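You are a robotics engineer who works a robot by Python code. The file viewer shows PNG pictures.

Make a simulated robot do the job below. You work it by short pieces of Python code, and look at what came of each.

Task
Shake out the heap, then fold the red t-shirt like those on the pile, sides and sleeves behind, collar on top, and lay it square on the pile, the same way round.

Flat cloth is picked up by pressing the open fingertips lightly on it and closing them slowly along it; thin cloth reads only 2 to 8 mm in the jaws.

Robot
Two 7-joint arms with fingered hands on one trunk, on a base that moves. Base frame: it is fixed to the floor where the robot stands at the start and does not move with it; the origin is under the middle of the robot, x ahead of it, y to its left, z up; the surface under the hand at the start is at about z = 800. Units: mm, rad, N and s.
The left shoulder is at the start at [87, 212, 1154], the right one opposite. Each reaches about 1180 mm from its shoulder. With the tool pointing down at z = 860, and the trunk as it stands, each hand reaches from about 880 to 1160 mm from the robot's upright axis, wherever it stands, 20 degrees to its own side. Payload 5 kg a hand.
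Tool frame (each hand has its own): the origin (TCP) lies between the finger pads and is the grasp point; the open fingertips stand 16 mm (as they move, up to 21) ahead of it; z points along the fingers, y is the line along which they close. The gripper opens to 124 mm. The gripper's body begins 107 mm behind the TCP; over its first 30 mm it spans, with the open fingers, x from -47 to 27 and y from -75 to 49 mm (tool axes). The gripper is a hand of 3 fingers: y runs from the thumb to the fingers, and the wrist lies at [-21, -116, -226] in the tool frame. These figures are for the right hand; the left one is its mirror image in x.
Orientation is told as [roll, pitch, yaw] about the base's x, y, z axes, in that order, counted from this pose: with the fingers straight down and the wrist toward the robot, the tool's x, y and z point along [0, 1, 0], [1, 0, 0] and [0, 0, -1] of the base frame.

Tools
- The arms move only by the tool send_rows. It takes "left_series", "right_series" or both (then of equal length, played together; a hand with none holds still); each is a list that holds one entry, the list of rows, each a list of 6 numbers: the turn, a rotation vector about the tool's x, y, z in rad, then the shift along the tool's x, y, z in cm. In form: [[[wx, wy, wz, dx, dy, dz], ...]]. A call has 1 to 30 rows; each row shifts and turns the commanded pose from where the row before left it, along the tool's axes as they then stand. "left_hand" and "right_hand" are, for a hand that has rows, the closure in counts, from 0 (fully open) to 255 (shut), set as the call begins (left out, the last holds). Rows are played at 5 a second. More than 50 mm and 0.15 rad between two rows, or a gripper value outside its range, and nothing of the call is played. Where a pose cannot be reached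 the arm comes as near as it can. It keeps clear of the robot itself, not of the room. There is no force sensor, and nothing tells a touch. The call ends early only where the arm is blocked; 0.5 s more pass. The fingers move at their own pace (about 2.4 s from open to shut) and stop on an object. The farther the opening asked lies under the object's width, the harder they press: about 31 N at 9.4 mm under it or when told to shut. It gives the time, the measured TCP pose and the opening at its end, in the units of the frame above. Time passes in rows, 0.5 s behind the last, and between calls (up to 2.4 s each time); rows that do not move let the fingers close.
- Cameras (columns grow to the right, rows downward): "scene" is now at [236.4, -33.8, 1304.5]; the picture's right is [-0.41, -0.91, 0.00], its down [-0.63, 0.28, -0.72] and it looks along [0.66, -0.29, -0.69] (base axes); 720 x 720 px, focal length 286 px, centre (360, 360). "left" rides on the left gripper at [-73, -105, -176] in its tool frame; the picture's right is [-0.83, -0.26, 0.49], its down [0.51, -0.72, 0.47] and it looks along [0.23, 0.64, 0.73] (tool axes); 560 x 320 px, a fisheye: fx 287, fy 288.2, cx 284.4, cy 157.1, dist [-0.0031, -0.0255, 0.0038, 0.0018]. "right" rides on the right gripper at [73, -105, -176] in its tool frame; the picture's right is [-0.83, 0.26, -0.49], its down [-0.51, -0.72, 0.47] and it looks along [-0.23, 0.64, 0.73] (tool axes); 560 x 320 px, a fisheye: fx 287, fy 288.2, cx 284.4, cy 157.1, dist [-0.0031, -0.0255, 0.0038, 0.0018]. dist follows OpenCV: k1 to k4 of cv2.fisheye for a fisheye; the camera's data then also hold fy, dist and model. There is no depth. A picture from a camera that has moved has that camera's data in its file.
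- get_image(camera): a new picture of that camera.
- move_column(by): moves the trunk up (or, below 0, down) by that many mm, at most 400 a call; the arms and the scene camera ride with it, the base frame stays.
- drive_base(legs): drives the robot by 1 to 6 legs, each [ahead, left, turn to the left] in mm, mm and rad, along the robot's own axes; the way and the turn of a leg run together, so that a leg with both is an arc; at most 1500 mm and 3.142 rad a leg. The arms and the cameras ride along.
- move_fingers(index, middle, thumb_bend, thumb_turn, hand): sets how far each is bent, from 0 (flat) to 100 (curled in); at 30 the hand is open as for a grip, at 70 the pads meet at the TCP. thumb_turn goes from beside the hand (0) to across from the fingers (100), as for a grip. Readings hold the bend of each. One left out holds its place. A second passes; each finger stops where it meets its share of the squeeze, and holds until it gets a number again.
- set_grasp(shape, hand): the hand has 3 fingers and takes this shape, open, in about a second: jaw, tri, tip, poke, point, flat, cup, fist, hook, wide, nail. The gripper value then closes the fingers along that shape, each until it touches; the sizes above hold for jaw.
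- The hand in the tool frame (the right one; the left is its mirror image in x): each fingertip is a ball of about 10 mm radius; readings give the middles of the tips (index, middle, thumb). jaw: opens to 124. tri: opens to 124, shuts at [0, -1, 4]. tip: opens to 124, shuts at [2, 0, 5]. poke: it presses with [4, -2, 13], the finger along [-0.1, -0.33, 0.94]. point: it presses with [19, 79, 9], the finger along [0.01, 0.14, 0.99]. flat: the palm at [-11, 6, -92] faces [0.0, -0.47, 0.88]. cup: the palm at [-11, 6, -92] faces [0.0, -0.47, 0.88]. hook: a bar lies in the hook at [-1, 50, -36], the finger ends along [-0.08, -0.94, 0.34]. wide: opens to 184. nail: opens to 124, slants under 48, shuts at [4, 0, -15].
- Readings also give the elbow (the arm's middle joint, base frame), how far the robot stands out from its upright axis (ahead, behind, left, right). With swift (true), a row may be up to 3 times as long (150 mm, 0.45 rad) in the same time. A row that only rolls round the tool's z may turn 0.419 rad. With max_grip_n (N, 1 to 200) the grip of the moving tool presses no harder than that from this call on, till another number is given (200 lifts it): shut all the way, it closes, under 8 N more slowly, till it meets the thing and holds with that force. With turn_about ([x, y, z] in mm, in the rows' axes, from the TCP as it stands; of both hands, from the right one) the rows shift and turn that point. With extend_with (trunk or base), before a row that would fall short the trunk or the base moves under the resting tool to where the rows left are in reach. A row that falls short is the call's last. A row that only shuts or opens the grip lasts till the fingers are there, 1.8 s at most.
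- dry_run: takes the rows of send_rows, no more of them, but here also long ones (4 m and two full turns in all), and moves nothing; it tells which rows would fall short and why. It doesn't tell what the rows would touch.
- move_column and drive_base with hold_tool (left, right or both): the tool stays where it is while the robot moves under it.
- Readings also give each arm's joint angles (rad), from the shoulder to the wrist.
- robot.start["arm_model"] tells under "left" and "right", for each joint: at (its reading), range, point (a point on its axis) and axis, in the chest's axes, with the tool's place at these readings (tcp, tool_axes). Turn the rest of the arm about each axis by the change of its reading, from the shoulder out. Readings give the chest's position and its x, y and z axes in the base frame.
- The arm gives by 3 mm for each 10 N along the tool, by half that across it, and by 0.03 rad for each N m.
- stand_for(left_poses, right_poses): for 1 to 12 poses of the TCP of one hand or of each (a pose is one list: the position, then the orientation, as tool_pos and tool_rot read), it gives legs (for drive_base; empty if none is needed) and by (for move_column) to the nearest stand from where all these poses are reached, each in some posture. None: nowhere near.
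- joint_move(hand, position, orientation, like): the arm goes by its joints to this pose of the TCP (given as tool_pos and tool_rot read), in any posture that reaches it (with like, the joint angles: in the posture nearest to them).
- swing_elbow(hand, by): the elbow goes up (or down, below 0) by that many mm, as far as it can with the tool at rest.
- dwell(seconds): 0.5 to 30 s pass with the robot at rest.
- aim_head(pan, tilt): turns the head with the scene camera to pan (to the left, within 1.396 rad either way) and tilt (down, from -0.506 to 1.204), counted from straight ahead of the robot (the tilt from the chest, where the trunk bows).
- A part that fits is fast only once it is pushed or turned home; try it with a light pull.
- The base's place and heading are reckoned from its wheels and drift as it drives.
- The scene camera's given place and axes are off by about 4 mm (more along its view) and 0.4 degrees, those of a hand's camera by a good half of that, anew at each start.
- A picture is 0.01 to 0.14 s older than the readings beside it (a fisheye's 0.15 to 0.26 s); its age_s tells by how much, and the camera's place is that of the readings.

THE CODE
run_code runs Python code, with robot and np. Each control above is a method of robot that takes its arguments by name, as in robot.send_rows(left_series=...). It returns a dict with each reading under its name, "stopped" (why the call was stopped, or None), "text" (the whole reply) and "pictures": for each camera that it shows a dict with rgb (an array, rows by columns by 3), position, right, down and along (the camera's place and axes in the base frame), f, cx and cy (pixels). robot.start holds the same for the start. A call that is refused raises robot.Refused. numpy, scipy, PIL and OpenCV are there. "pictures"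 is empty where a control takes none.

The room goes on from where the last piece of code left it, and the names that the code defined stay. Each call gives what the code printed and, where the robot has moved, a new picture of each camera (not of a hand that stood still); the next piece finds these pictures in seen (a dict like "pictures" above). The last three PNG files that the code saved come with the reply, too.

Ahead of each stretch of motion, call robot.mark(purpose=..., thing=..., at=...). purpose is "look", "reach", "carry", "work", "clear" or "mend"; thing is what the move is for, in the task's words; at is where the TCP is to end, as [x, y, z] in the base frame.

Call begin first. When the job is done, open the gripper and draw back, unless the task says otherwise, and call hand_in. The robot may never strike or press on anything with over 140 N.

Request:
begin()

```text
The code runs in /workdir/runs/start0.
time_s: 0.0
left_tool_pos: [739.7, 71.8, 1061.4]
left_tool_rot: [0.002, -0.002, 0.009]
left_width: 123.6
left_shape: jaw
left_bend: [30.0, 30.0, 30.0, 97.0]
left_fingertips: [[-8.9, 70.4, 3.4], [16.1, 70.2, 4.7], [-0.6, -72.1, 1.6]]
left_joint angles: [1.698, 0.44, -0.693, 1.981, 0.698, -2.014, 0.887]
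left_elbow: [498.1, 395.3, 989.1]
right_tool_pos: [527.7, -616.9, 1120.2]
right_tool_rot: [-0.011, 0.0, -0.002]
right_width: 123.6
right_shape: jaw
right_bend: [30.0, 30.0, 30.0, 97.0]
right_fingertips: [[9.1, 71.0, 3.4], [-16.0, 73.1, 5.0], [0.7, -71.3, 2.0]]
right_joint angles: [0.099, 1.335, 1.112, 1.974, 1.461, -1.597, 0.187]
right_elbow: [63.9, -684.1, 1075.0]
trunk travel left (down, up): [-346.0, 217.0]
robot x, y, heading: [-0.4, -4.1, 0.004]
stands out: [840.0, 280.0, 480.0, 760.0]
chest position: [70.1, -0.0, 1164.2]
chest axes: [[0.8411, 0.0, -0.5409], [0.0, 1.0, 0.0], [0.5409, 0.0, 0.8411]]
head pan, tilt: [-0.419, 0.759]
at 0 s; pictures: scene, right, left
```

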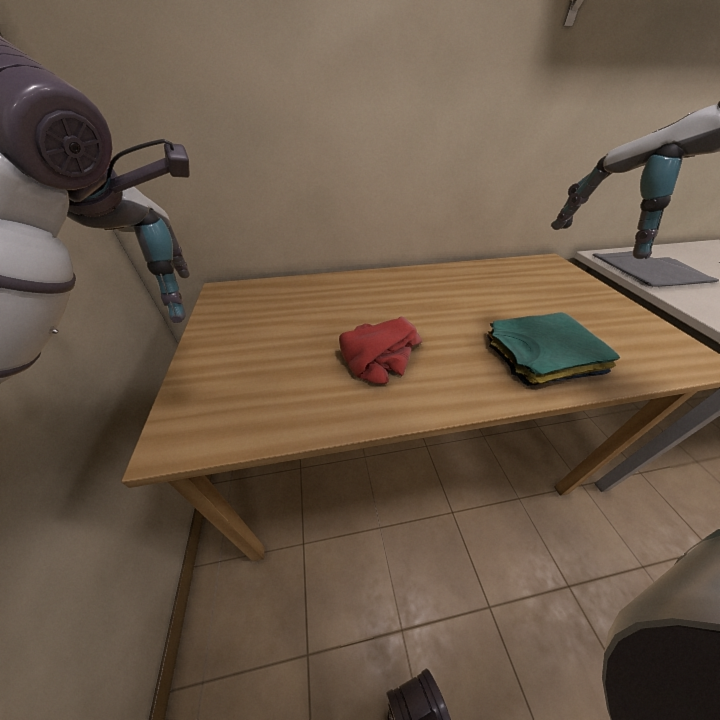

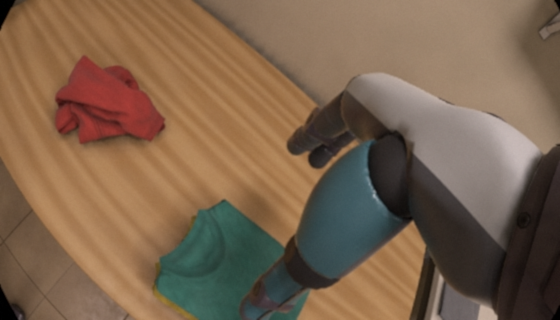

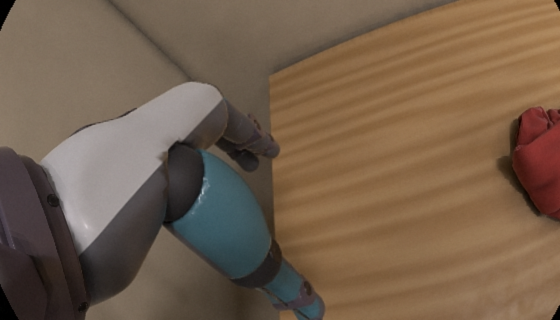

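```python
import numpy as np, cv2
from PIL import Image
print(robot.start.keys())
for k,v in robot.start['pictures'].items():
    print(k,{a:(b if a!='rgb' else b.shape) for a,b in v.items()})
print(robot.start['arm_model'])
print(robot.start['text'])
P=robot.start['pictures']
def crop(p,x0,y0,x1,y1,s,name):
    im=p['rgb'][y0:y1,x0:x1]
    im=cv2.resize(im,None,fx=s,fy=s,interpolation=cv2.INTER_CUBIC)
    Image.fromarray(im).save(name)
crop(P['scene'],320,280,640,410,4,'a.png')
crop(P['right'],30,30,330,320,3,'b.png')
```

```text
dict_keys(['stopped', 'text', 'time_s', 'left_tool_pos', 'left_tool_rot', 'left_width', 'left_shape', 'left_bend', 'left_fingertips', 'left_joint angles', 'left_elbow', 'right_tool_pos', 'right_tool_rot', 'right_width', 'right_shape', 'right_bend', 'right_fingertips', 'right_joint angles', 'right_elbow', 'trunk travel left (down, up)', 'robot x, y, heading', 'stands out', 'chest position', 'chest axes', 'head pan, tilt', 'pictures', 'arm_model'])
scene {'position': array([ 236.4,  -33.8, 1304.5]), 'right': array([-0.4063, -0.9137,  0.    ]), 'down': array([-0.6294,  0.2799, -0.725 ]), 'along': array([ 0.6624, -0.2946, -0.6888]), 'f': 285.7, 'cx': 360.0, 'cy': 360.0, 'age_s': 0.11, 'rgb': (720, 720, 3)}
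right {'position': array([ 422.5, -543. , 1294.4]), 'right': array([ 0.2603, -0.826 ,  0.4999]), 'down': array([-0.7223, -0.5103, -0.467 ]), 'along': array([ 0.6409, -0.2396, -0.7294]), 'f': 287.0, 'cx': 284.4, 'cy': 157.1, 'fy': 288.2, 'dist': array([-0.0031, -0.0255,  0.0038,  0.0018]), 'model': 'fisheye', 'age_s': 0.213, 'rgb': (320, 560, 3)}
left {'position': array([ 635.2,   -3.3, 1237.9]), 'right': array([-0.2532, -0.8316, -0.4944]), 'down': array([-0.7254,  0.5013, -0.4717]), 'along': array([ 0.6401,  0.2392, -0.7301]), 'f': 287.0, 'cx': 284.4, 'cy': 157.1, 'fy': 288.2, 'dist': array([-0.0031, -0.0255,  0.0038,  0.0018]), 'model': 'fisheye', 'age_s': 0.227, 'rgb': (320, 560, 3)}
{'left': {'at': [1.69855, 0.44035, -0.69237, 1.98077, 0.69813, -2.01359, 0.88715], 'range': [[-1.15192, 2.96706], [-0.40143, 2.56563], [-2.56563, 2.56563], [0.03491, 2.51327], [-2.86234, 2.86234], [-2.00713, 2.00713], [-3.00197, 3.00197]], 'point': [[20.0, 127.9, 0.0], [20.0, 211.7, 0.0], [148.8, 272.9, 16.5], [455.4, 394.9, 83.8], [459.1, 301.8, 196.0], [399.1, 91.8, 402.0], [450.7, 92.1, 383.1]], 'axis': [[0.0, -1.0, 0.0], [-0.1274, 0.0, 0.9918], [-0.8972, -0.4263, -0.1153], [0.4068, -0.6963, -0.5914], [0.2, 0.6995, -0.686], [-0.2613, -0.6367, -0.7255], [-0.9389, -0.0066, 0.344]], 'slides': [False, False, False, False, False, False, False], 'tcp': [618.9, 71.8, 275.5], 'tool_axes': [[-0.0085, 1.0, -0.0039], [0.8398, 0.0093, 0.5428], [0.5429, 0.0013, -0.8398]]}, 'right': {'at': [0.09948, 1.33553, 1.11177, 1.97449, 1.46136, -1.59628, 0.18605], 'range': [[-1.15192, 2.96706], [-0.40143, 2.56563], [-2.56563, 2.56563], [0.03491, 2.51327], [-2.86234, 2.86234], [-2.00713, 2.00713], [-3.00197, 3.00197]], 'point': [[20.0, -128.0, 0.0], [20.0, -211.7, 0.0], [23.3, -351.3, -33.3], [43.8, -684.5, -78.3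], [94.3, -692.7, 58.3], [189.4, -635.7, 337.3], [241.0, -636.2, 318.3]], 'axis': [[0.0, -1.0, 0.0], [-0.9951, 0.0, -0.0993], [0.0232, -0.9724, -0.232], [-0.9349, -0.1033, 0.3396], [0.3167, 0.1897, 0.9294], [0.0574, -0.9818, 0.1809], [0.9384, -0.0088, -0.3454]], 'slides': [False, False, False, False, False, False, False], 'tcp': [409.0, -616.8, 210.3], 'tool_axes': [[0.0066, 0.9999, -0.0075], [0.8407, -0.0015, 0.5416], [0.5415, -0.0099, -0.8406]]}}
time_s: 0.0
left_tool_pos: [739.7, 71.8, 1061.4]
left_tool_rot: [0.002, -0.002, 0.009]
left_width: 123.6
left_shape: jaw
left_bend: [30.0, 30.0, 30.0, 97.0]
left_fingertips: [[-8.9, 70.4, 3.4], [16.1, 70.2, 4.7], [-0.6, -72.1, 1.6]]
left_joint angles: [1.698, 0.44, -0.693, 1.981, 0.698, -2.014, 0.887]
left_elbow: [498.1, 395.3, 989.1]
right_tool_pos: [527.7, -616.9, 1120.2]
right_tool_rot: [-0.011, 0.0, -0.002]
right_width: 123.6
right_shape: jaw
right_bend: [30.0, 30.0, 30.0, 97.0]
right_fingertips: [[9.1, 71.0, 3.4], [-16.0, 73.1, 5.0], [0.7, -71.3, 2.0]]
right_joint angles: [0.099, 1.335, 1.112, 1.974, 1.461, -1.597, 0.187]
right_elbow: [63.9, -684.1, 1075.0]
trunk travel left (down, up): [-346.0, 217.0]
robot x, y, heading: [-0.4, -4.1, 0.004]
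stands out: [840.0, 280.0, 480.0, 760.0]
chest position: [70.1, -0.0, 1164.2]
chest axes: [[0.8411, 0.0, -0.5409], [0.0, 1.0, 0.0], [0.5409, 0.0, 0.8411]]
head pan, tilt: [-0.419, 0.759]
at 0 s; pictures: a.png, b.png
```

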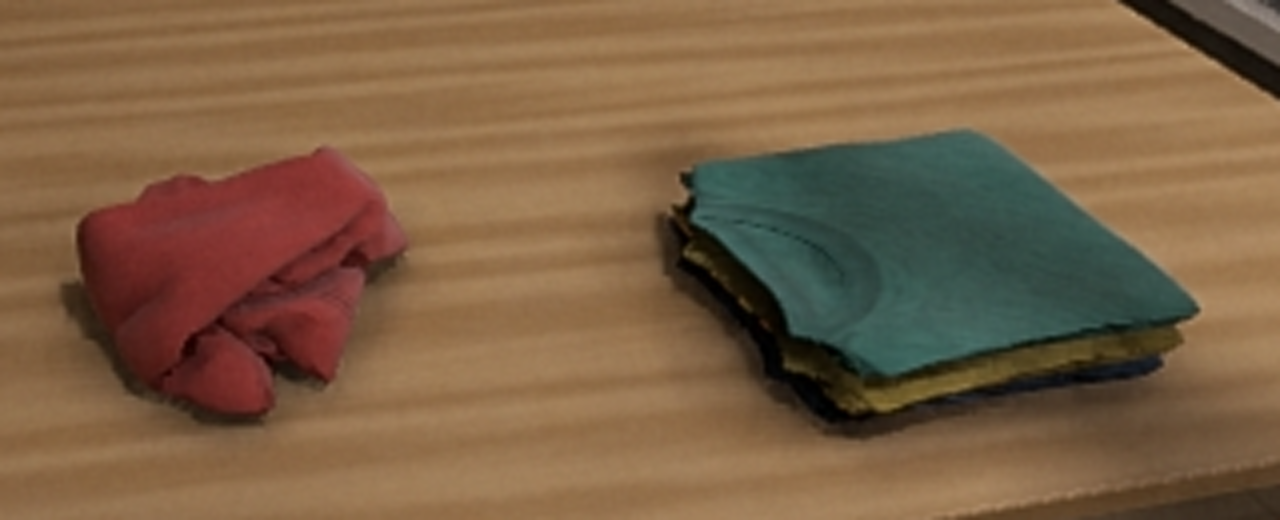

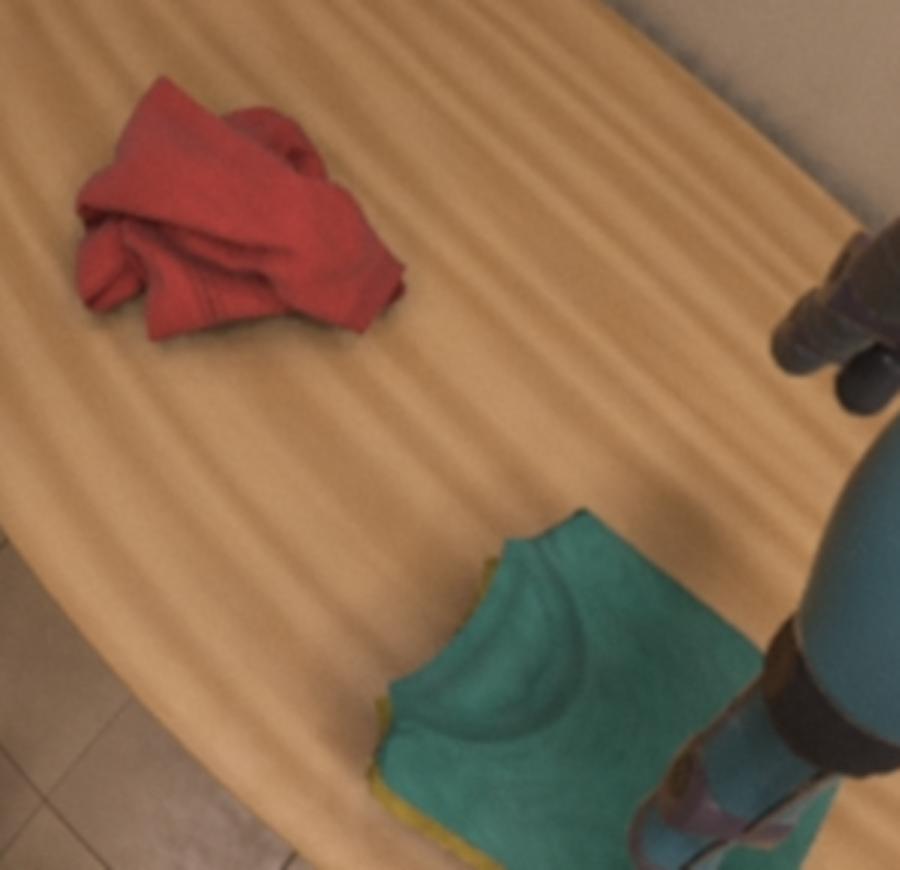

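```python
from scipy.spatial.transform import Rotation as Rot
def camR(p): return np.stack([p['right'],p['down'],p['along']],1)
def ray(p,u,v):
    if 'dist' in p and p.get('model')=='fisheye':
        K=np.array([[p['f'],0,p['cx']],[0,p['fy'],p['cy']],[0,0,1]])
        x=(u-p['cx'])/p['f'];y=(v-p['cy'])/p['fy'];td=np.hypot(x,y);t=td
        k=p['dist']
        for i in range(20):
            f=t*(1+k[0]*t**2+k[1]*t**4+k[2]*t**6+k[3]*t**8)-td
            t-=f/(1+3*k[0]*t**2+5*k[1]*t**4+7*k[2]*t**6+9*k[3]*t**8)
        d=np.array([np.sin(t)*x/max(td,1e-9),np.sin(t)*y/max(td,1e-9),np.cos(t)])
    else:
        d=np.array([(u-p['cx'])/p['f'],(v-p['cy'])/p['f'],1.])
    d=camR(p)@d
    return d/np.linalg.norm(d)
def proj(p,X):
    X=np.asarray(X,float)
    c=(X-p['position'])@camR(p)
    if p.get('model')=='fisheye':
        r=np.hypot(c[...,0],c[...,1]);t=np.arctan2(r,c[...,2]);k=p['dist']
        td=t*(1+k[0]*t**2+k[1]*t**4+k[2]*t**6+k[3]*t**8)
        td=np.where(t>1.5,50,td)
        return np.stack([p['cx']+p['f']*td*c[...,0]/np.maximum(r,1e-9),p['cy']+p['fy']*td*c[...,1]/np.maximum(r,1e-9)],-1)
    z=np.where(c[...,2]>1,c[...,2],1e-3)
    return np.stack([p['cx']+p['f']*c[...,0]/z,p['cy']+p['f']*c[...,1]/z],-1)
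def onz(p,u,v,z):
    d=ray(p,u,v);return p['position']+d*(z-p['position'][2])/d[2]
def tri(obs):
    A=np.zeros((3,3));b=np.zeros(3)
    for p,u,v in obs:
        d=ray(p,u,v);M=np.eye(3)-np.outer(d,d);A+=M;b+=M@p['position']
    X=np.linalg.solve(A,b)
    return X.round(1),[np.linalg.norm(np.cross(X-p['position'],ray(p,u,v))).round(1) for p,u,v in obs]
def ortho(p,z,xr=(400,1300),yr=(-1100,300),s=1.0,name=None,grid=100):
    xs=np.arange(xr[1],xr[0],-1/s);ys=np.arange(yr[1],yr[0],-1/s)
    X,Y=np.meshgrid(xs,ys,indexing='ij')
    uv=proj(p,np.stack([X,Y,np.full_like(X,z)],-1)).astype(np.float32)
    im=cv2.remap(p['rgb'],uv[...,0],uv[...,1],cv2.INTER_CUBIC)
    if grid:
        ov=im.copy()
        for x in range(int(np.ceil(xr[0]/grid))*grid,int(xr[1])+1,grid):
            r=int((xr[1]-x)*s);cv2.line(ov,(0,r),(im.shape[1],r),(255,255,255),1)
        for y in range(int(np.ceil(yr[0]/grid))*grid,int(yr[1])+1,grid):
            c=int((yr[1]-y)*s);cv2.line(ov,(c,0),(c,im.shape[0]),(255,255,255),1)
        im=cv2.addWeighted(ov,0.25,im,0.75,0)
        for x in range(int(np.ceil(xr[0]/grid))*grid,int(xr[1])+1,grid):
            r=int((xr[1]-x)*s);cv2.putText(im,str(x),(2,r-2),0,0.4,(255,255,0),1)
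        for y in range(int(np.ceil(yr[0]/grid))*grid,int(yr[1])+1,grid):
            c=int((yr[1]-y)*s);cv2.putText(im,str(y),(c+2,12),0,0.4,(255,255,0),1)
    if name: Image.fromarray(im).save(name)
    return im
S=P['scene'];Rr=P['right'];L=P['left']
print('far-left corner',tri([(S,205,283),(L,270,74)]))
print('pile far collar corner',tri([(S,320+695/4,280+165/4),(Rr,30+583/3,30+510/3)]))
print('pile near collar corner',tri([(S,320+868/4,280+376/4),(Rr,30+378/3,30+775/3)]))
print('heap tip',tri([(S,320+328/4,280+380/4),(Rr,30+153/3,30+338/3)]))
for uv in [(205,283),(124,482),(553,254),(719,382)]: print(uv,onz(S,*uv,800).round())
ortho(S,800,xr=(200,1300),yr=(-1200,400),s=0.8,name='a.png');
```

```text
far-left corner (array([1295.2,   95.3,  808.6]), [np.float64(2.7), np.float64(2.7)])
pile far collar corner (array([ 655.3, -609.9,  856.6]), [np.float64(3.3), np.float64(3.3)])
pile near collar corner (array([ 470.7, -569.5,  847.7]), [np.float64(5.5), np.float64(5.5)])
heap tip (array([ 625.7, -320.3,  802. ]), [np.float64(3.8), np.float64(3.8)])
(205, 283) [1313.   95.  800.]
(124, 482) [605. 259. 800.]
(553, 254) [  983. -1254.   800.]
(719, 382) [ 306. -997.  800.]
at 0 s; pictures: a.png
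```

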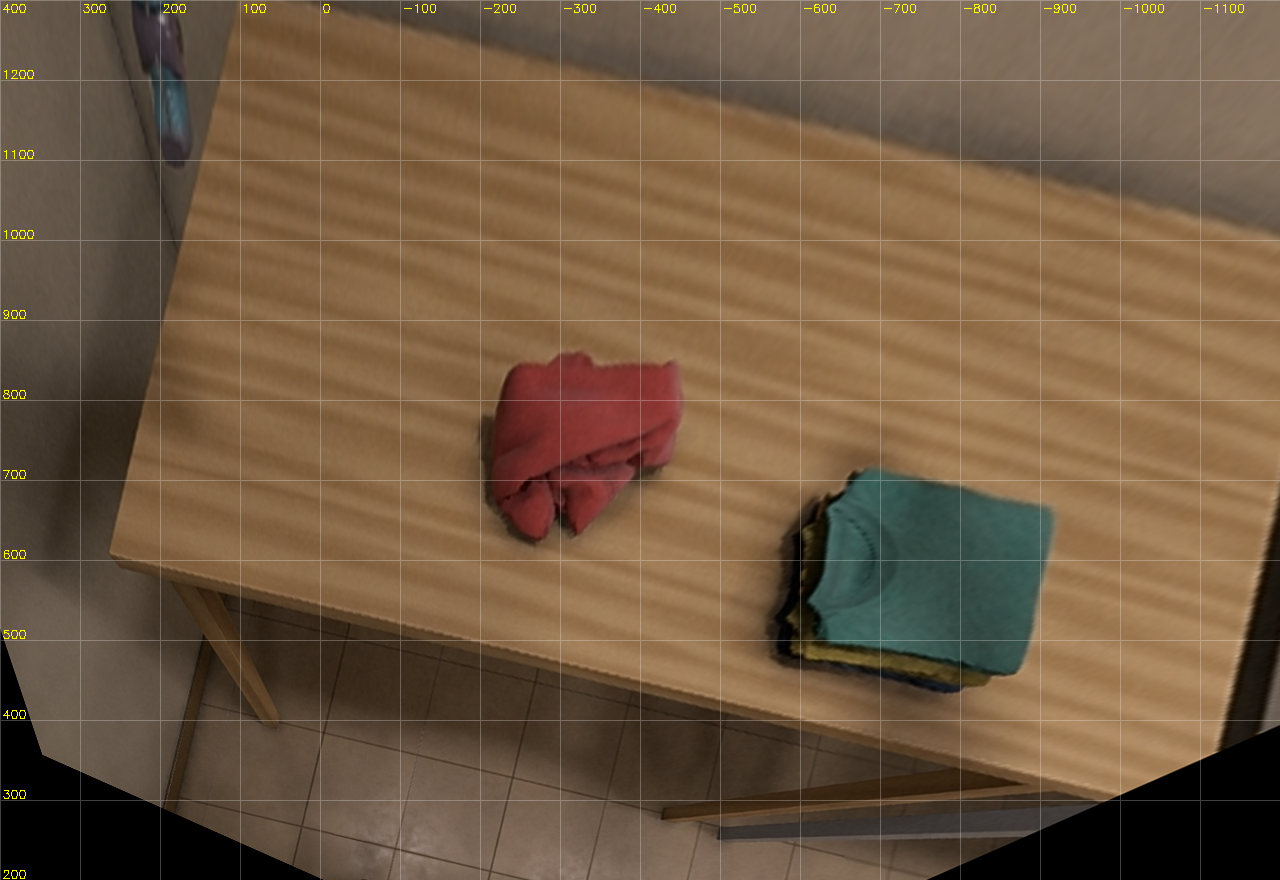

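```python
from scipy.optimize import least_squares
AM=robot.start['arm_model']
R0=np.array([[0,1,0],[1,0,0],[0,0,-1.]]).T
def rpy2R(r): return Rot.from_euler('xyz',r).as_matrix()@R0
def R2rpy(R): return Rot.from_matrix(R@R0.T).as_euler('xyz')
def rodr(a,t):
    K=np.array([[0,-a[2],a[1]],[a[2],0,-a[0]],[-a[1],a[0],0]])
    return np.eye(3)+np.sin(t)*K+(1-np.cos(t))*K@K
AMn={h:dict(at=np.array(m['at']),rg=np.array(m['range']),pt=np.array(m['point']),ax=np.array(m['axis'])/np.linalg.norm(m['axis'],axis=1)[:,None],tcp=np.array(m['tcp']),T=Rot.from_matrix(np.array(m['tool_axes']).T).as_matrix()) for h,m in AM.items()}
def fk(h,q,chest,full=False):
    m=AMn[h];R=np.array(chest[1]).T.copy();t=np.array(chest[0],float);pts=[];axs=[]
    for i in range(7):
        pts.append(R@m['pt'][i]+t);axs.append(R@m['ax'][i])
        Ri=rodr(m['ax'][i],q[i]-m['at'][i]);t=t+R@(m['pt'][i]-Ri@m['pt'][i]);R=R@Ri
    p=R@m['tcp']+t;T=R@m['T']
    return (p,T,np.array(pts),np.array(axs)) if full else (p,T)
def ik(h,p,T,chest,q0,it=60,mar=0.03):
    m=AMn[h];q=np.array(q0,float);lo=m['rg'][:,0]+mar;hi=m['rg'][:,1]-mar
    q=np.clip(q,lo,hi)
    for k in range(it):
        pp,TT,pts,axs=fk(h,q,chest,True)
        e=np.r_[(p-pp)/300,Rot.from_matrix(T@TT.T).as_rotvec()]
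        if np.linalg.norm(e)<1e-3: break
        J=np.r_[np.cross(axs,pp-pts).T/300,axs.T]
        act=np.ones(7)
        for _ in range(3):
            Ja=J*act;dq=Ja.T@np.linalg.solve(Ja@Ja.T+1e-3*np.eye(6),e)
            bad=((q<=lo+1e-6)&(dq<0))|((q>=hi-1e-6)&(dq>0))
            if not bad.any():break
            act[bad]=0
        dq*=min(1,0.4/max(np.abs(dq).max(),1e-9))
        q=np.clip(q+dq,lo,hi)
    return q,np.linalg.norm(e),pts
st=robot.start
chest0=(st['chest position'],st['chest axes'])
for h in ['left','right']:
    p,T=fk(h,st[h+'_joint angles'],chest0);print(p,R2rpy(T))
rng=np.random.default_rng(0)
def reach(h,p,T,chest,n=6):
    best=None
    for i in range(n):
        m=AMn[h]
        q0=m['at'] if i==0 else m['rg'][:,0]+rng.random(7)*(m['rg'][:,1]-m['rg'][:,0])
        q,e,pts=ik(h,np.array(p,float),T,chest,q0)
        if e<3e-3: return q,pts
    return None
import time;t0=time.time()
for yaw in [0,0.78,1.57]:
    print('yaw',yaw)
    for x in range(1150,400,-100):
        print(x,' '.join(('%5d'%r[1][3][2] if (r:=reach('right',[x,y,810],rpy2R([0,0,yaw]),chest0)) else '    .') for y in range(300,-701,-100)))
print(time.time()-t0)
```

```text
[ 739.42023168   71.52923196 1060.5846195 ] [ 0.0020423  -0.0015266   0.00871209]
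[ 527.64181176 -617.18581637 1119.4878037 ] [-0.00895829  0.0001421  -0.00323558]
yaw 0
1150     .     .     .     .     .     .     .     .     .     .     .
1050     .     .  1119  1120  1170   934  1215  1107  1030     .     .
950  1014   920   929  1291  1207  1196  1259  1246  1222  1185  1128
850   890  1318  1089   914  1198  1284  1282  1277  1266  1236  1200
750  1125   841   763   845  1272  1290  1283  1277  1268  1252  1225
650  1072   749   850  1117  1295  1291  1278  1256  1180  1119  1105
550  1146   726   707  1098  1290  1285  1280  1082   998   970   962
450  1172  1189  1044     .     .     .     .     .   899   887   891
yaw 0.78
1150     .     .     .     .     .     .     .     .     .     .     .
1050     .     .     .  1026  1114  1010  1075     .     .     .     .
950     .   932   894  1215  1262  1182  1174  1163  1145     .     .
850   937   844   862  1306  1235  1236  1221  1207  1197  1180  1123
750   829  1304   803  1209  1309  1291  1260  1236  1223  1216  1200
650   771   896  1350  1265  1297  1303  1284  1248  1218  1218  1210
550   904  1201   719  1260  1263  1267  1254  1076  1024  1012  1025
450  1000  1330   853     .     .     .   990   935   922   925   942
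yaw 1.57
1150     .     .     .     .     .     .     .     .     .     .     .
1050     .     .     .     .     .     .     .     .     .     .     .
950     .     .  1047  1011  1178  1029  1056     .     .     .     .
850   967   983   883   863  1265  1186  1192  1188  1165     .     .
750   863  1310  1286  1121  1209  1222  1231  1233  1225  1203  1116
650  1098  1134   760  1216  1241  1251  1256  1260  1252  1245  1217
550  1387   832     .  1275  1269  1267  1278  1240  1216  1218  1245
450   734  1368  1077  1268  1325  1269  1079  1026   998  1000  1025
8.94020700454712
at 0 s; pictures: none, as the robot has not moved
```

```python
crop(S,100,440,330,720,3,'a.png')
TH=np.arctan2(-0.2316,0.9728)
def uvz(X):
    X=np.asarray(X,float);c,s=np.cos(TH),np.sin(TH)
    return np.stack([c*X[...,0]+s*X[...,1],-s*X[...,0]+c*X[...,1],X[...,2]],-1)
def xyz(U):
    U=np.asarray(U,float);c,s=np.cos(TH),np.sin(TH)
    return np.stack([c*U[...,0]-s*U[...,1],s*U[...,0]+c*U[...,1],U[...,2]],-1)
for uv in [(203,518),(165,715),(185,610),(257,560),(562,494),(400,444)]: print('floor',uv,uvz(onz(S,*uv,0)).round())
for uv in [(205,283),(124,482),(553,254),(719,382),(400,434),(380,269),(640,309)]: print('table',uv,uvz(onz(S,*uv,800)).round())
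for uv in [(493.7,321),(537,374),(620,358),(563,312.5)]: print('pile',uv,uvz(onz(S,*uv,850)).round())
for k in ['left_tool_pos','right_tool_pos','left_elbow','right_elbow']: print(k,uvz(st[k]).round())
crop(S,330,305,430,395,9,'b.png')
crop(L,460,80,560,240,5,'c.png')
```

```text
floor (203, 518) [763. 593.   0.]
floor (165, 715) [235. 592.   0.]
floor (185, 610) [467. 593.   0.]
floor (257, 560) [570. 360.   0.]
floor (562, 494) [ 574. -953.    0.]
floor (400, 444) [ 943. -316.   -0.]
table (205, 283) [1255.  396.  800.]
table (124, 482) [528. 392. 800.]
table (553, 254) [1247. -993.  800.]
table (719, 382) [ 529. -899.  800.]
table (400, 434) [ 532. -115.  800.]
table (380, 269) [1246. -245.  800.]
table (640, 309) [ 827. -987.  800.]
pile (493.7, 321) [ 792. -449.  850.]
pile (537, 374) [ 593. -440.  850.]
pile (620, 358) [ 604. -662.  850.]
pile (563, 312.5) [ 793. -660.  850.]
left_tool_pos [ 703.  241. 1061.]
right_tool_pos [ 656. -478. 1120.]
left_elbow [393. 500. 989.]
right_elbow [ 221. -651. 1075.]
at 0 s; pictures: a.png, b.png, c.png
```

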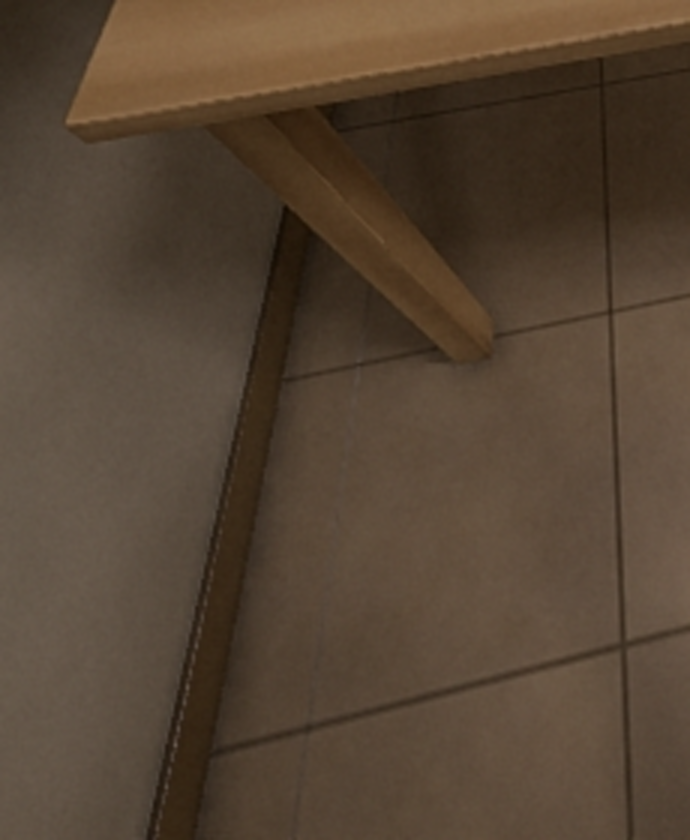

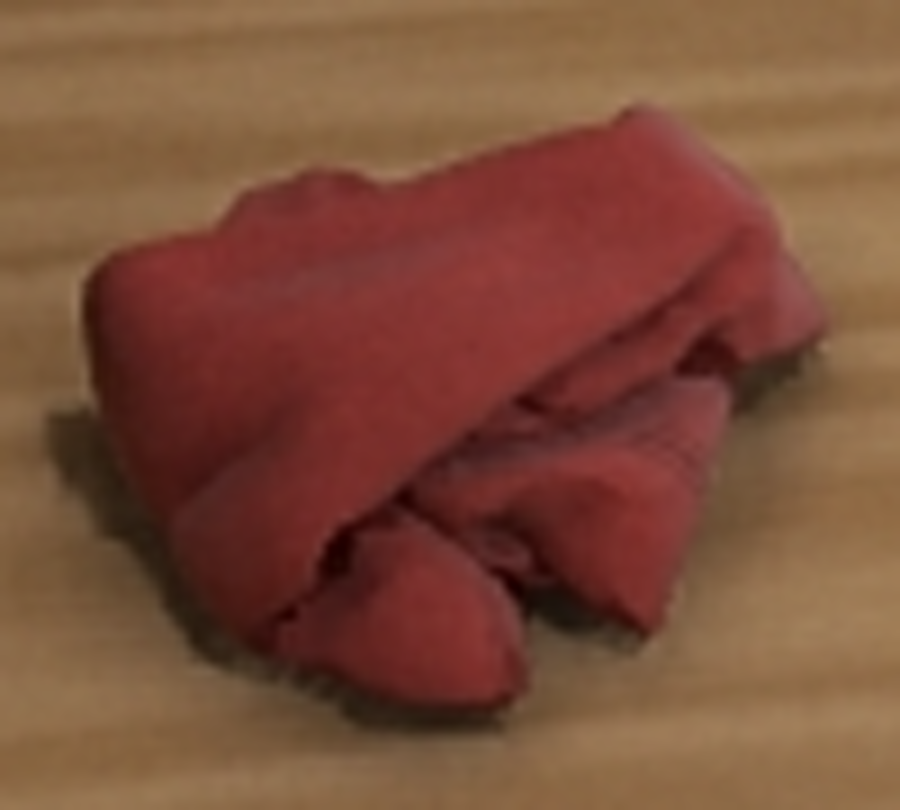

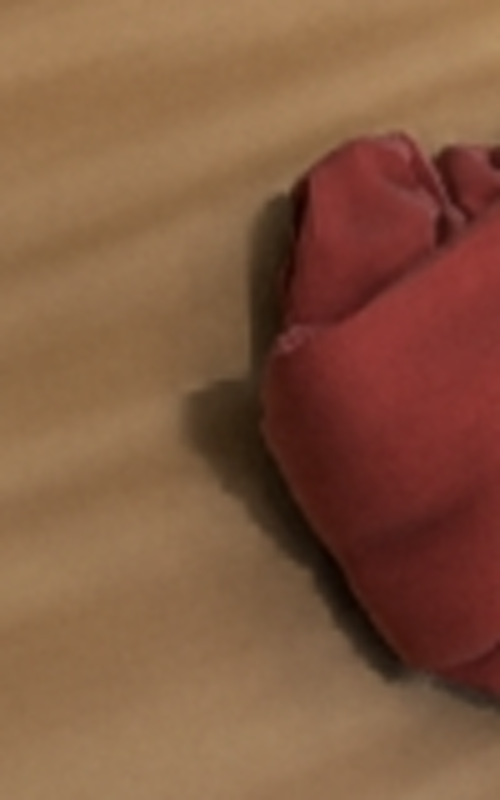

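```python
RZ=Rot.from_euler('z',TH).as_matrix()   # table frame -> base frame
def tp(p):
    q=dict(p)
    for k in ['position','right','down','along']: q[k]=RZ.T@np.asarray(p[k],float)
    return q
last={'r':robot.start}
def upd(r):
    last['r']={**last['r'],**r};return r
def pose(h):
    r=last['r'];return RZ.T@np.array(r[h+'_tool_pos']),RZ.T@rpy2R(r[h+'_tool_rot'])
def chest():
    r=last['r'];return RZ.T@np.array(r['chest position']),np.array(r['chest axes'])@RZ
def show(r=None):
    r=last['r']
    print('t',r['time_s'],'stopped',r['stopped'],'base',r['robot x, y, heading'],'trunk',r['trunk travel left (down, up)'])
    for h in ['left','right']:
        p,R=pose(h);print(h,p.round(1),R2rpy(R).round(3),'w',r[h+'_width'],'elbow',uvz(r[h+'_elbow']).round(),'q',r[h+'_joint angles'])
def mark(purpose,thing,at): robot.mark(purpose=purpose,thing=thing,at=[float(x) for x in xyz(at)])
def img(c):
    r=robot.get_image(camera=c);return tp(r['pictures'][c])
goal=xyz([20,-120,0])
mark('reach','red t-shirt',[700,-300,1120])
# arc leg: ask for the chord in the mean heading
r=upd(robot.drive_base(legs=[[float(20*np.cos(TH/2)-120*np.sin(-TH/2)*1*(-1)*(-1)),float(-120*np.cos(TH/2)+20*np.sin(TH/2)),float(TH-0.004)]]))
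print(r['text'])
r=upd(robot.aim_head(pan=0.0,tilt=0.76))
show()
print(uvz(np.r_[last['r']['robot x, y, heading'][:2],0]))
```

```text
time_s: 2.2
left_tool_pos: [724.9, -232.0, 1061.7]
left_tool_rot: [0.002, -0.002, -0.234]
left_width: 123.6
left_shape: jaw
left_bend: [30.0, 30.0, 30.0, 97.0]
left_fingertips: [[-8.9, 70.4, 3.4], [16.1, 70.2, 4.7], [-0.6, -72.1, 1.6]]
left_joint angles: [1.698, 0.44, -0.693, 1.981, 0.698, -2.014, 0.887]
left_elbow: [568.9, 140.9, 988.9]
right_tool_pos: [353.4, -849.1, 1119.7]
right_tool_rot: [-0.009, 0.0, -0.244]
right_width: 123.6
right_shape: jaw
right_bend: [30.0, 30.0, 30.0, 97.0]
right_fingertips: [[9.1, 71.0, 3.4], [-16.0, 73.1, 5.0], [0.7, -71.3, 2.0]]
right_joint angles: [0.099, 1.335, 1.112, 1.974, 1.461, -1.597, 0.187]
right_elbow: [-112.1, -802.0, 1075.0]
trunk travel left (down, up): [-346.0, 217.0]
robot x, y, heading: [-9.8, -122.9, -0.25]
stands out: [840.0, 280.0, 480.0, 760.0]
chest position: [57.7, -140.1, 1164.7]
chest axes: [[0.8165, -0.2024, -0.5407], [0.2411, 0.9705, 0.0007], [0.5246, -0.1309, 0.8412]]
head pan, tilt: [-0.419, 0.759]
t 3.5 stopped None base [-9.7, -122.9, -0.25] trunk [-346.0, 217.0]
left [ 759.1  -56.6 1061.5] [ 0.002 -0.002 -0.   ] w 123.6 elbow [521. 269. 989.] q [1.698, 0.44, -0.693, 1.981, 0.698, -2.014, 0.887]
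right [ 540.7 -743.3 1120. ] [-0.011  0.    -0.01 ] w 123.6 elbow [  77. -806. 1075.] q [0.099, 1.335, 1.112, 1.974, 1.461, -1.597, 0.187]
[  19.0276855 -121.8049555    0.       ]
at 3 s; pictures: scene, right, left
```

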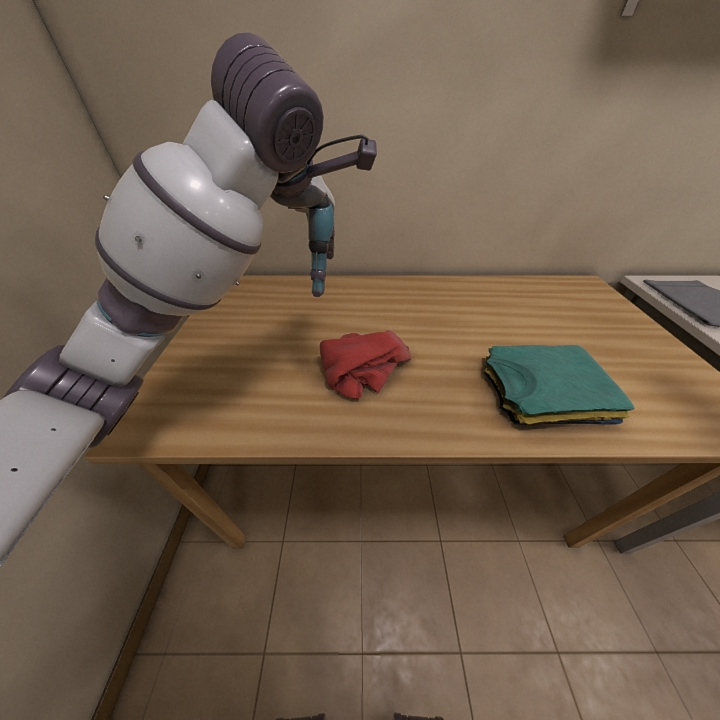

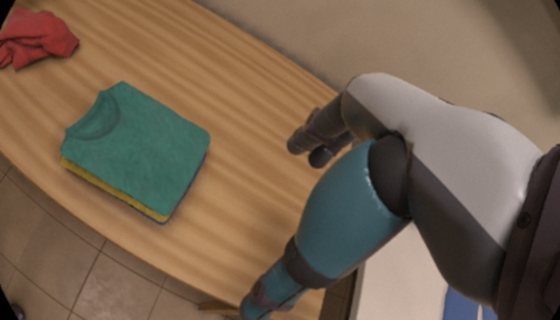

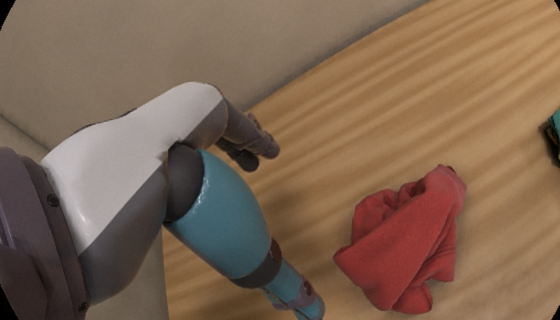

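```python
S0,R0p,L0=tp(S),tp(Rr),tp(L)
S1,R1,L1=tp(seen['scene']),tp(seen['right']),tp(seen['left'])
def enh(p,x0,y0,x1,y1,s,name,g=1.0):
    im=p['rgb'][y0:y1,x0:x1].astype(np.float32)
    im=cv2.resize(im,None,fx=s,fy=s,interpolation=cv2.INTER_CUBIC)
    bl=cv2.GaussianBlur(im,(0,0),2.5*s)
    im=np.clip((im+g*(im-bl))*1.3,0,255).astype(np.uint8)
    Image.fromarray(im).save(name)
enh(L1,320,150,480,320,6,'a.png')
enh(S1,305,315,425,410,8,'b.png')
enh(R1,0,0,240,240,4,'c.png')
print(S1['position'],L1['position'])
```

```text
[ 262.40523399 -123.79213696 1304.5       ] [ 654.33482685 -131.01669499 1238.        ]
at 3 s; pictures: a.png, b.png, c.png
```

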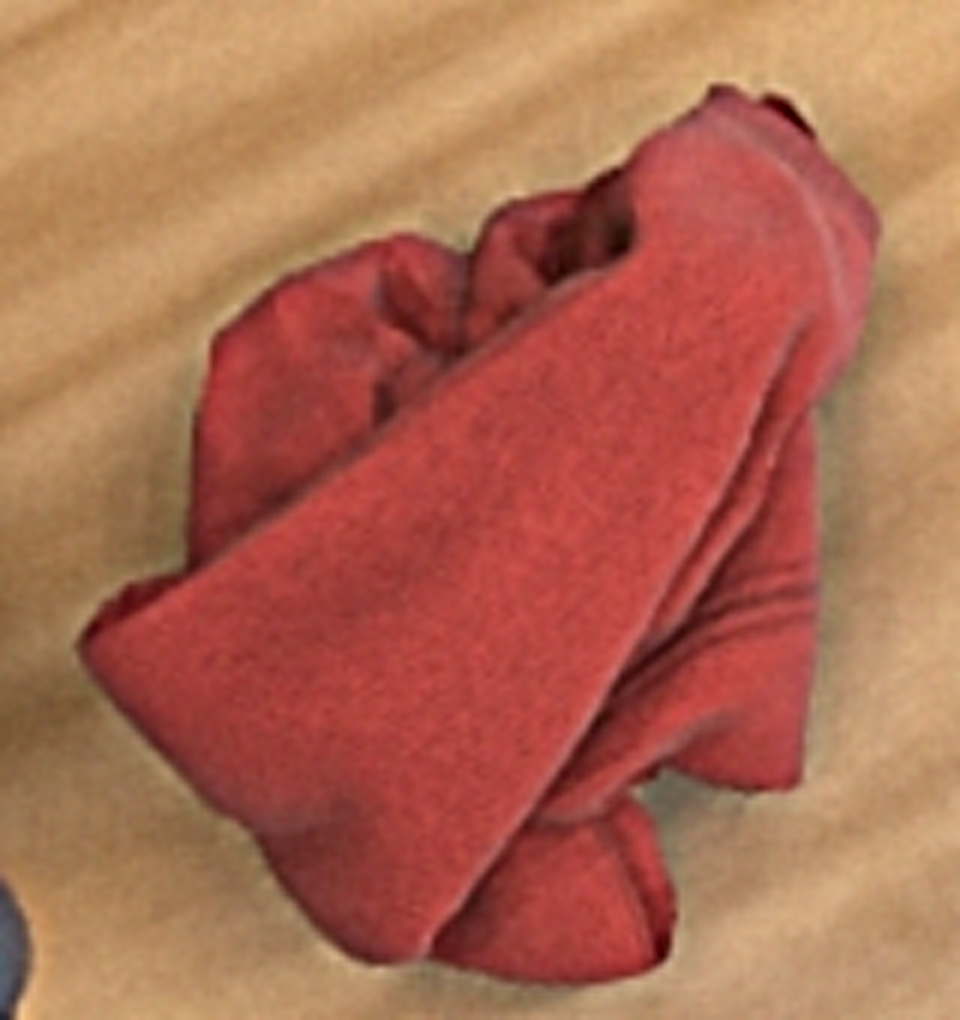

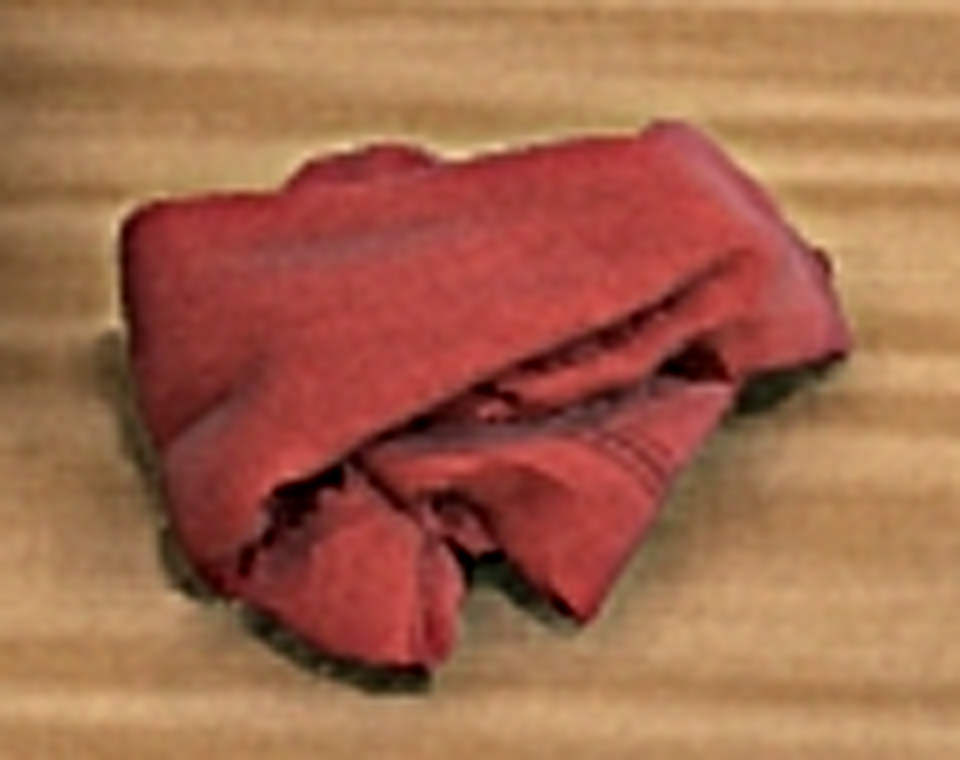

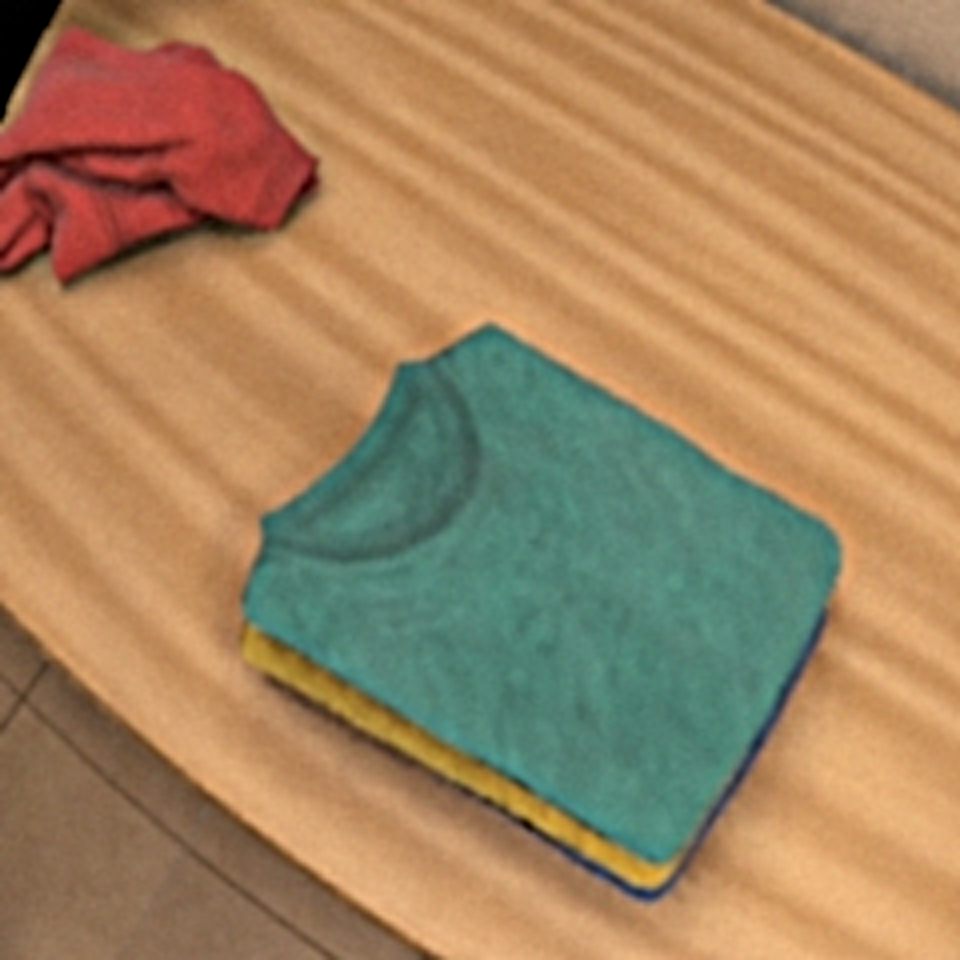

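```python
enh(S1,470,330,650,440,6,'a.png')
def A_(p,x0,y0,s): return lambda x,y:(p,x0+(x+.5)/s-.5,y0+(y+.5)/s-.5)
l1=A_(L1,320,150,6);s1=A_(S1,305,315,8);r1=A_(R1,0,0,4);r0=A_(R0p,30,30,3);s0=A_(S0,330,305,9)
print('end near corner',tri([l1(878,225),s1(848,355),r1(278,228),r0(365,332),s0(825,335)]))
print('end far corner',tri([l1(718,88),r1(316,158),r0(403,266)]))
print('left top tip',tri([l1(80,645),s1(125,218),r1(70,28),r0(162,77),s0(92,275)]))
print('front tip',tri([l1(800,785),s1(585,622),r1(62,283),r0(153,338),s0(648,632)]))
print('front tip2',tri([l1(665,955),s1(432,665),r0(95,308),s0(520,700)]))
print('pile far collar corner',tri([r1(490,324),r0(583,510),(S1,492.5,346.5),(S0,493.7,321)]))
print('pile far bottom corner',tri([r1(838,535),(S1,581,346),(S0,563,312.5)]))
print('pile near bottom corner',tri([r1(665,862),(S1,634,408),(S0,620,358)]))
print('pile near collar corner',tri([r1(245,610),(S1,527,414),(S0,537,374)]))
ortho(L1,840,xr=(620,960),yr=(-330,10),s=2.5,name='b.png',grid=50);
ortho(R1,850,xr=(540,860),yr=(-720,-380),s=2.5,name='c.png',grid=50);
```

```text
end near corner (array([ 796.8, -257.2,  795.4]), [np.float64(4.9), np.float64(3.8), np.float64(5.2), np.float64(1.3), np.float64(6.3)])
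end far corner (array([ 851.6, -237.3,  797.2]), [np.float64(0.3), np.float64(0.9), np.float64(0.9)])
left top tip (array([782.1, -32.2, 864.8]), [np.float64(4.1), np.float64(5.1), np.float64(5.5), np.float64(3.7), np.float64(4.9)])
front tip (array([ 681.6, -166.8,  799.1]), [np.float64(4.9), np.float64(3.9), np.float64(7.7), np.float64(1.2), np.float64(7.3)])
front tip2 (array([ 659.6, -122.8,  810.6]), [np.float64(5.8), np.float64(2.3), np.float64(5.1), np.float64(2.9)])
pile far collar corner (array([ 779.5, -444.9,  853. ]), [np.float64(6.3), np.float64(3.0), np.float64(3.0), np.float64(6.5)])
pile far bottom corner (array([ 781.5, -657.5,  853.1]), [np.float64(5.6), np.float64(4.5), np.float64(7.8)])
pile near bottom corner (array([ 597.2, -661.5,  851. ]), [np.float64(5.9), np.float64(1.4), np.float64(5.5)])
pile near collar corner (array([ 589.6, -447.6,  845.7]), [np.float64(5.7), np.float64(3.4), np.float64(7.2)])
at 3 s; pictures: a.png, b.png, c.png
```

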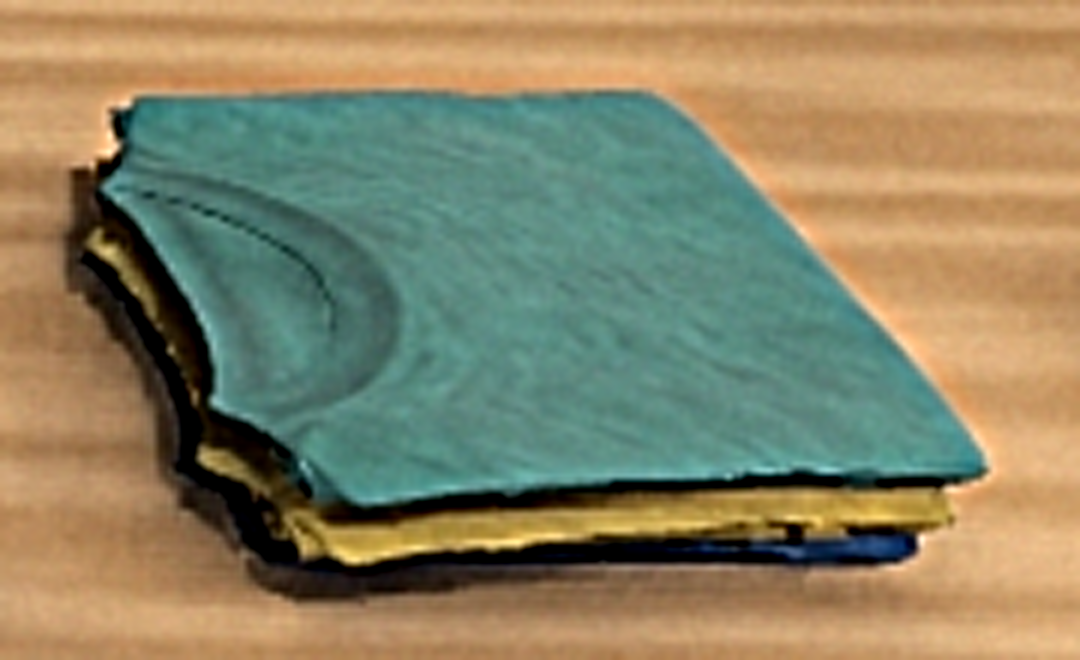

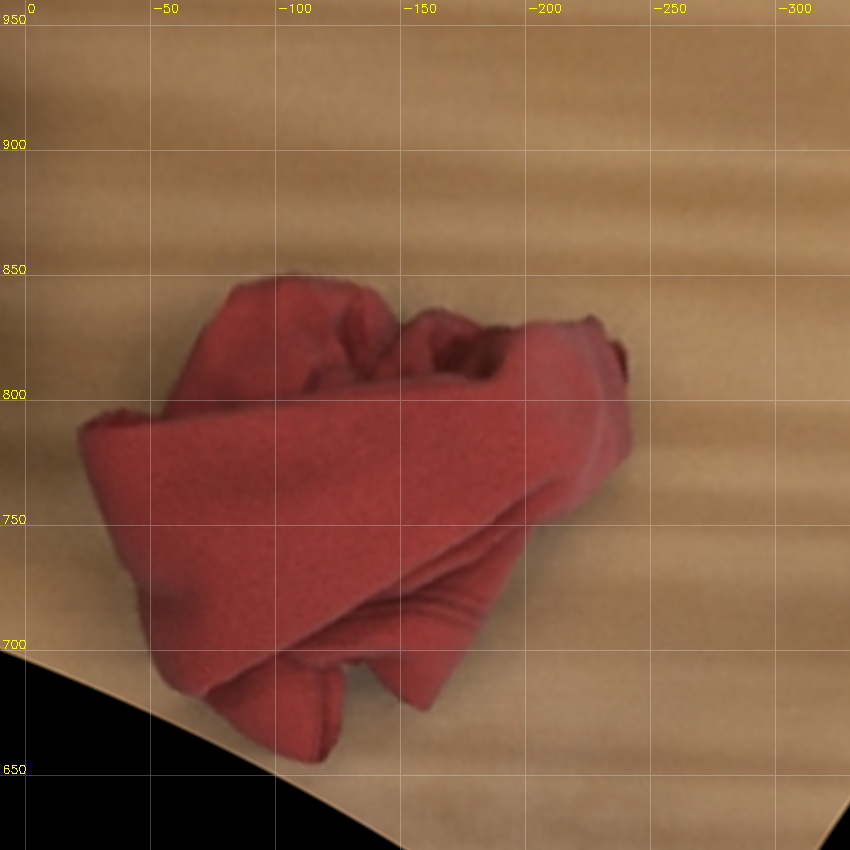

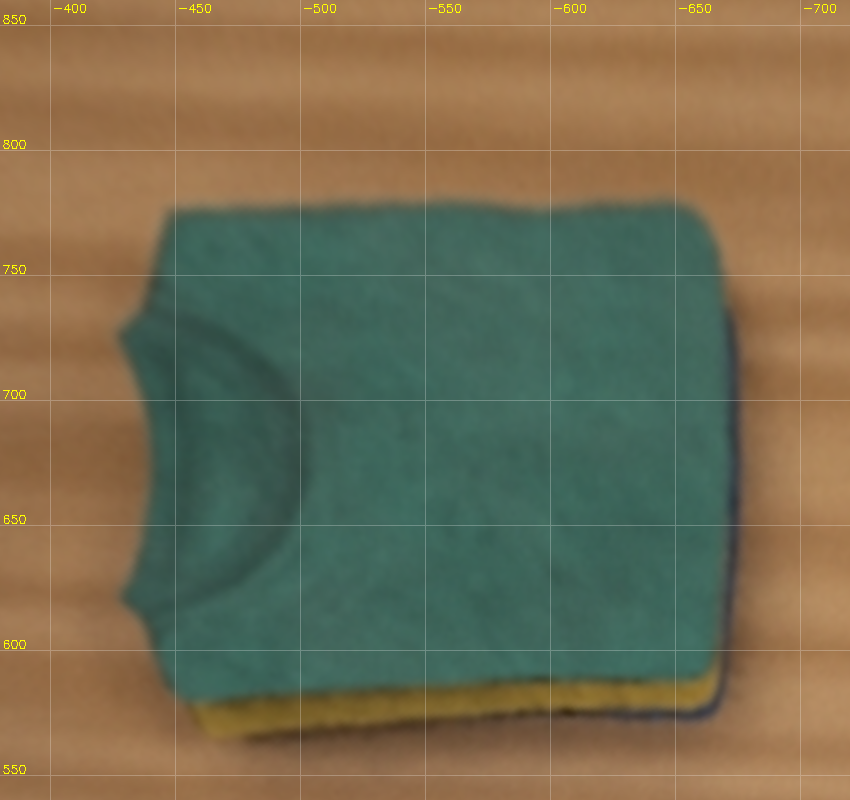

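```python
from scipy.spatial.transform import Slerp
from scipy.interpolate import PchipInterpolator
def O(yaw=0,tilt=0,roll=0):
    # table frame; tilt>0 leans the fingers forward (away from the wrist side), then yaw about z
    return Rot.from_euler('z',yaw).as_matrix()@Rot.from_euler('y',-tilt).as_matrix()@Rot.from_euler('x',roll).as_matrix()@R0
def path(start,wps,step=40,rstep=0.12,n=None,ease=True):
    Ps=np.array([start[0]]+[w[0] for w in wps],float);Rs=[start[1]]
    for w in wps: Rs.append(w[1] if w[1] is not None else Rs[-1])
    Rs=Rot.from_matrix(np.array(Rs))
    d=np.maximum(np.linalg.norm(np.diff(Ps,axis=0),axis=1)/step,(Rs[:-1].inv()*Rs[1:]).magnitude()/rstep)+1e-3
    t=np.r_[0,np.cumsum(d)]
    f=PchipInterpolator(t,Ps) if len(t)>2 else (lambda s:Ps[0]+np.outer(s/t[-1],Ps[1]-Ps[0]))
    sl=Slerp(t,Rs)
    if n is None: n=max(1,int(np.ceil(t[-1]*(1.15 if ease else 1))))
    s=np.arange(1,n+1)/n
    if ease: s=s-0.35*np.sin(2*np.pi*s)/(2*np.pi)*0.5
    s=np.clip(s*t[-1],0,t[-1])
    return list(zip(f(s),sl(s).as_matrix()))
def rows(start,ps):
    out=[];p,R=start
    for q,T in ps:
        out.append([float(x) for x in np.r_[Rot.from_matrix(R.T@T).as_rotvec(),R.T@(q-p)/10]]);p,R=q,T
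    return out
cmd={}
def cur(h): return cmd.get(h) or pose(h)
def dry(**k):
    a={h+'_series':[rows(cur(h),ps)] for h,ps in k.items()}
    r=robot.dry_run(**a);print(r['text']);return r
def play(left=None,right=None,lh=None,rh=None,quiet=False,**kw):
    a=dict(kw);n=max(len(x) for x in (left,right) if x)
    for h,ps,g in (('left',left,lh),('right',right,rh)):
        if ps:
            ps=list(ps)+[ps[-1]]*(n-len(ps))
            a[h+'_series']=[rows(cur(h),ps)]
            if g is not None:a[h+'_hand']=int(g)
    r=upd(robot.send_rows(**a))
    for h,ps in (('left',left),('right',right)):
        if ps:
            e=np.linalg.norm(pose(h)[0]-ps[-1][0])
            if r['stopped'] or e>15:
                print('!!',h,'off by',e,r['stopped']);print(r['text'][:600]);cmd.pop(h,None)
            else: cmd[h]=ps[-1]
    if not quiet: show()
    return r
ps=path(cur('right'),[([760,-330,1000],O(0.0,0.1)),([815,-240,900],O(0.2,0.1)),([815,-235,815],O(0.2,0.1))])
print(len(ps));dry(right=ps);
```

```text
21
every row is in reach
right fingertips at the last pose, as now bent (base frame): [[810.0, -411.0, 819.0], [811.0, -436.0, 818.0], [668.0, -415.0, 807.0]]
at 3 s; pictures: scene
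```

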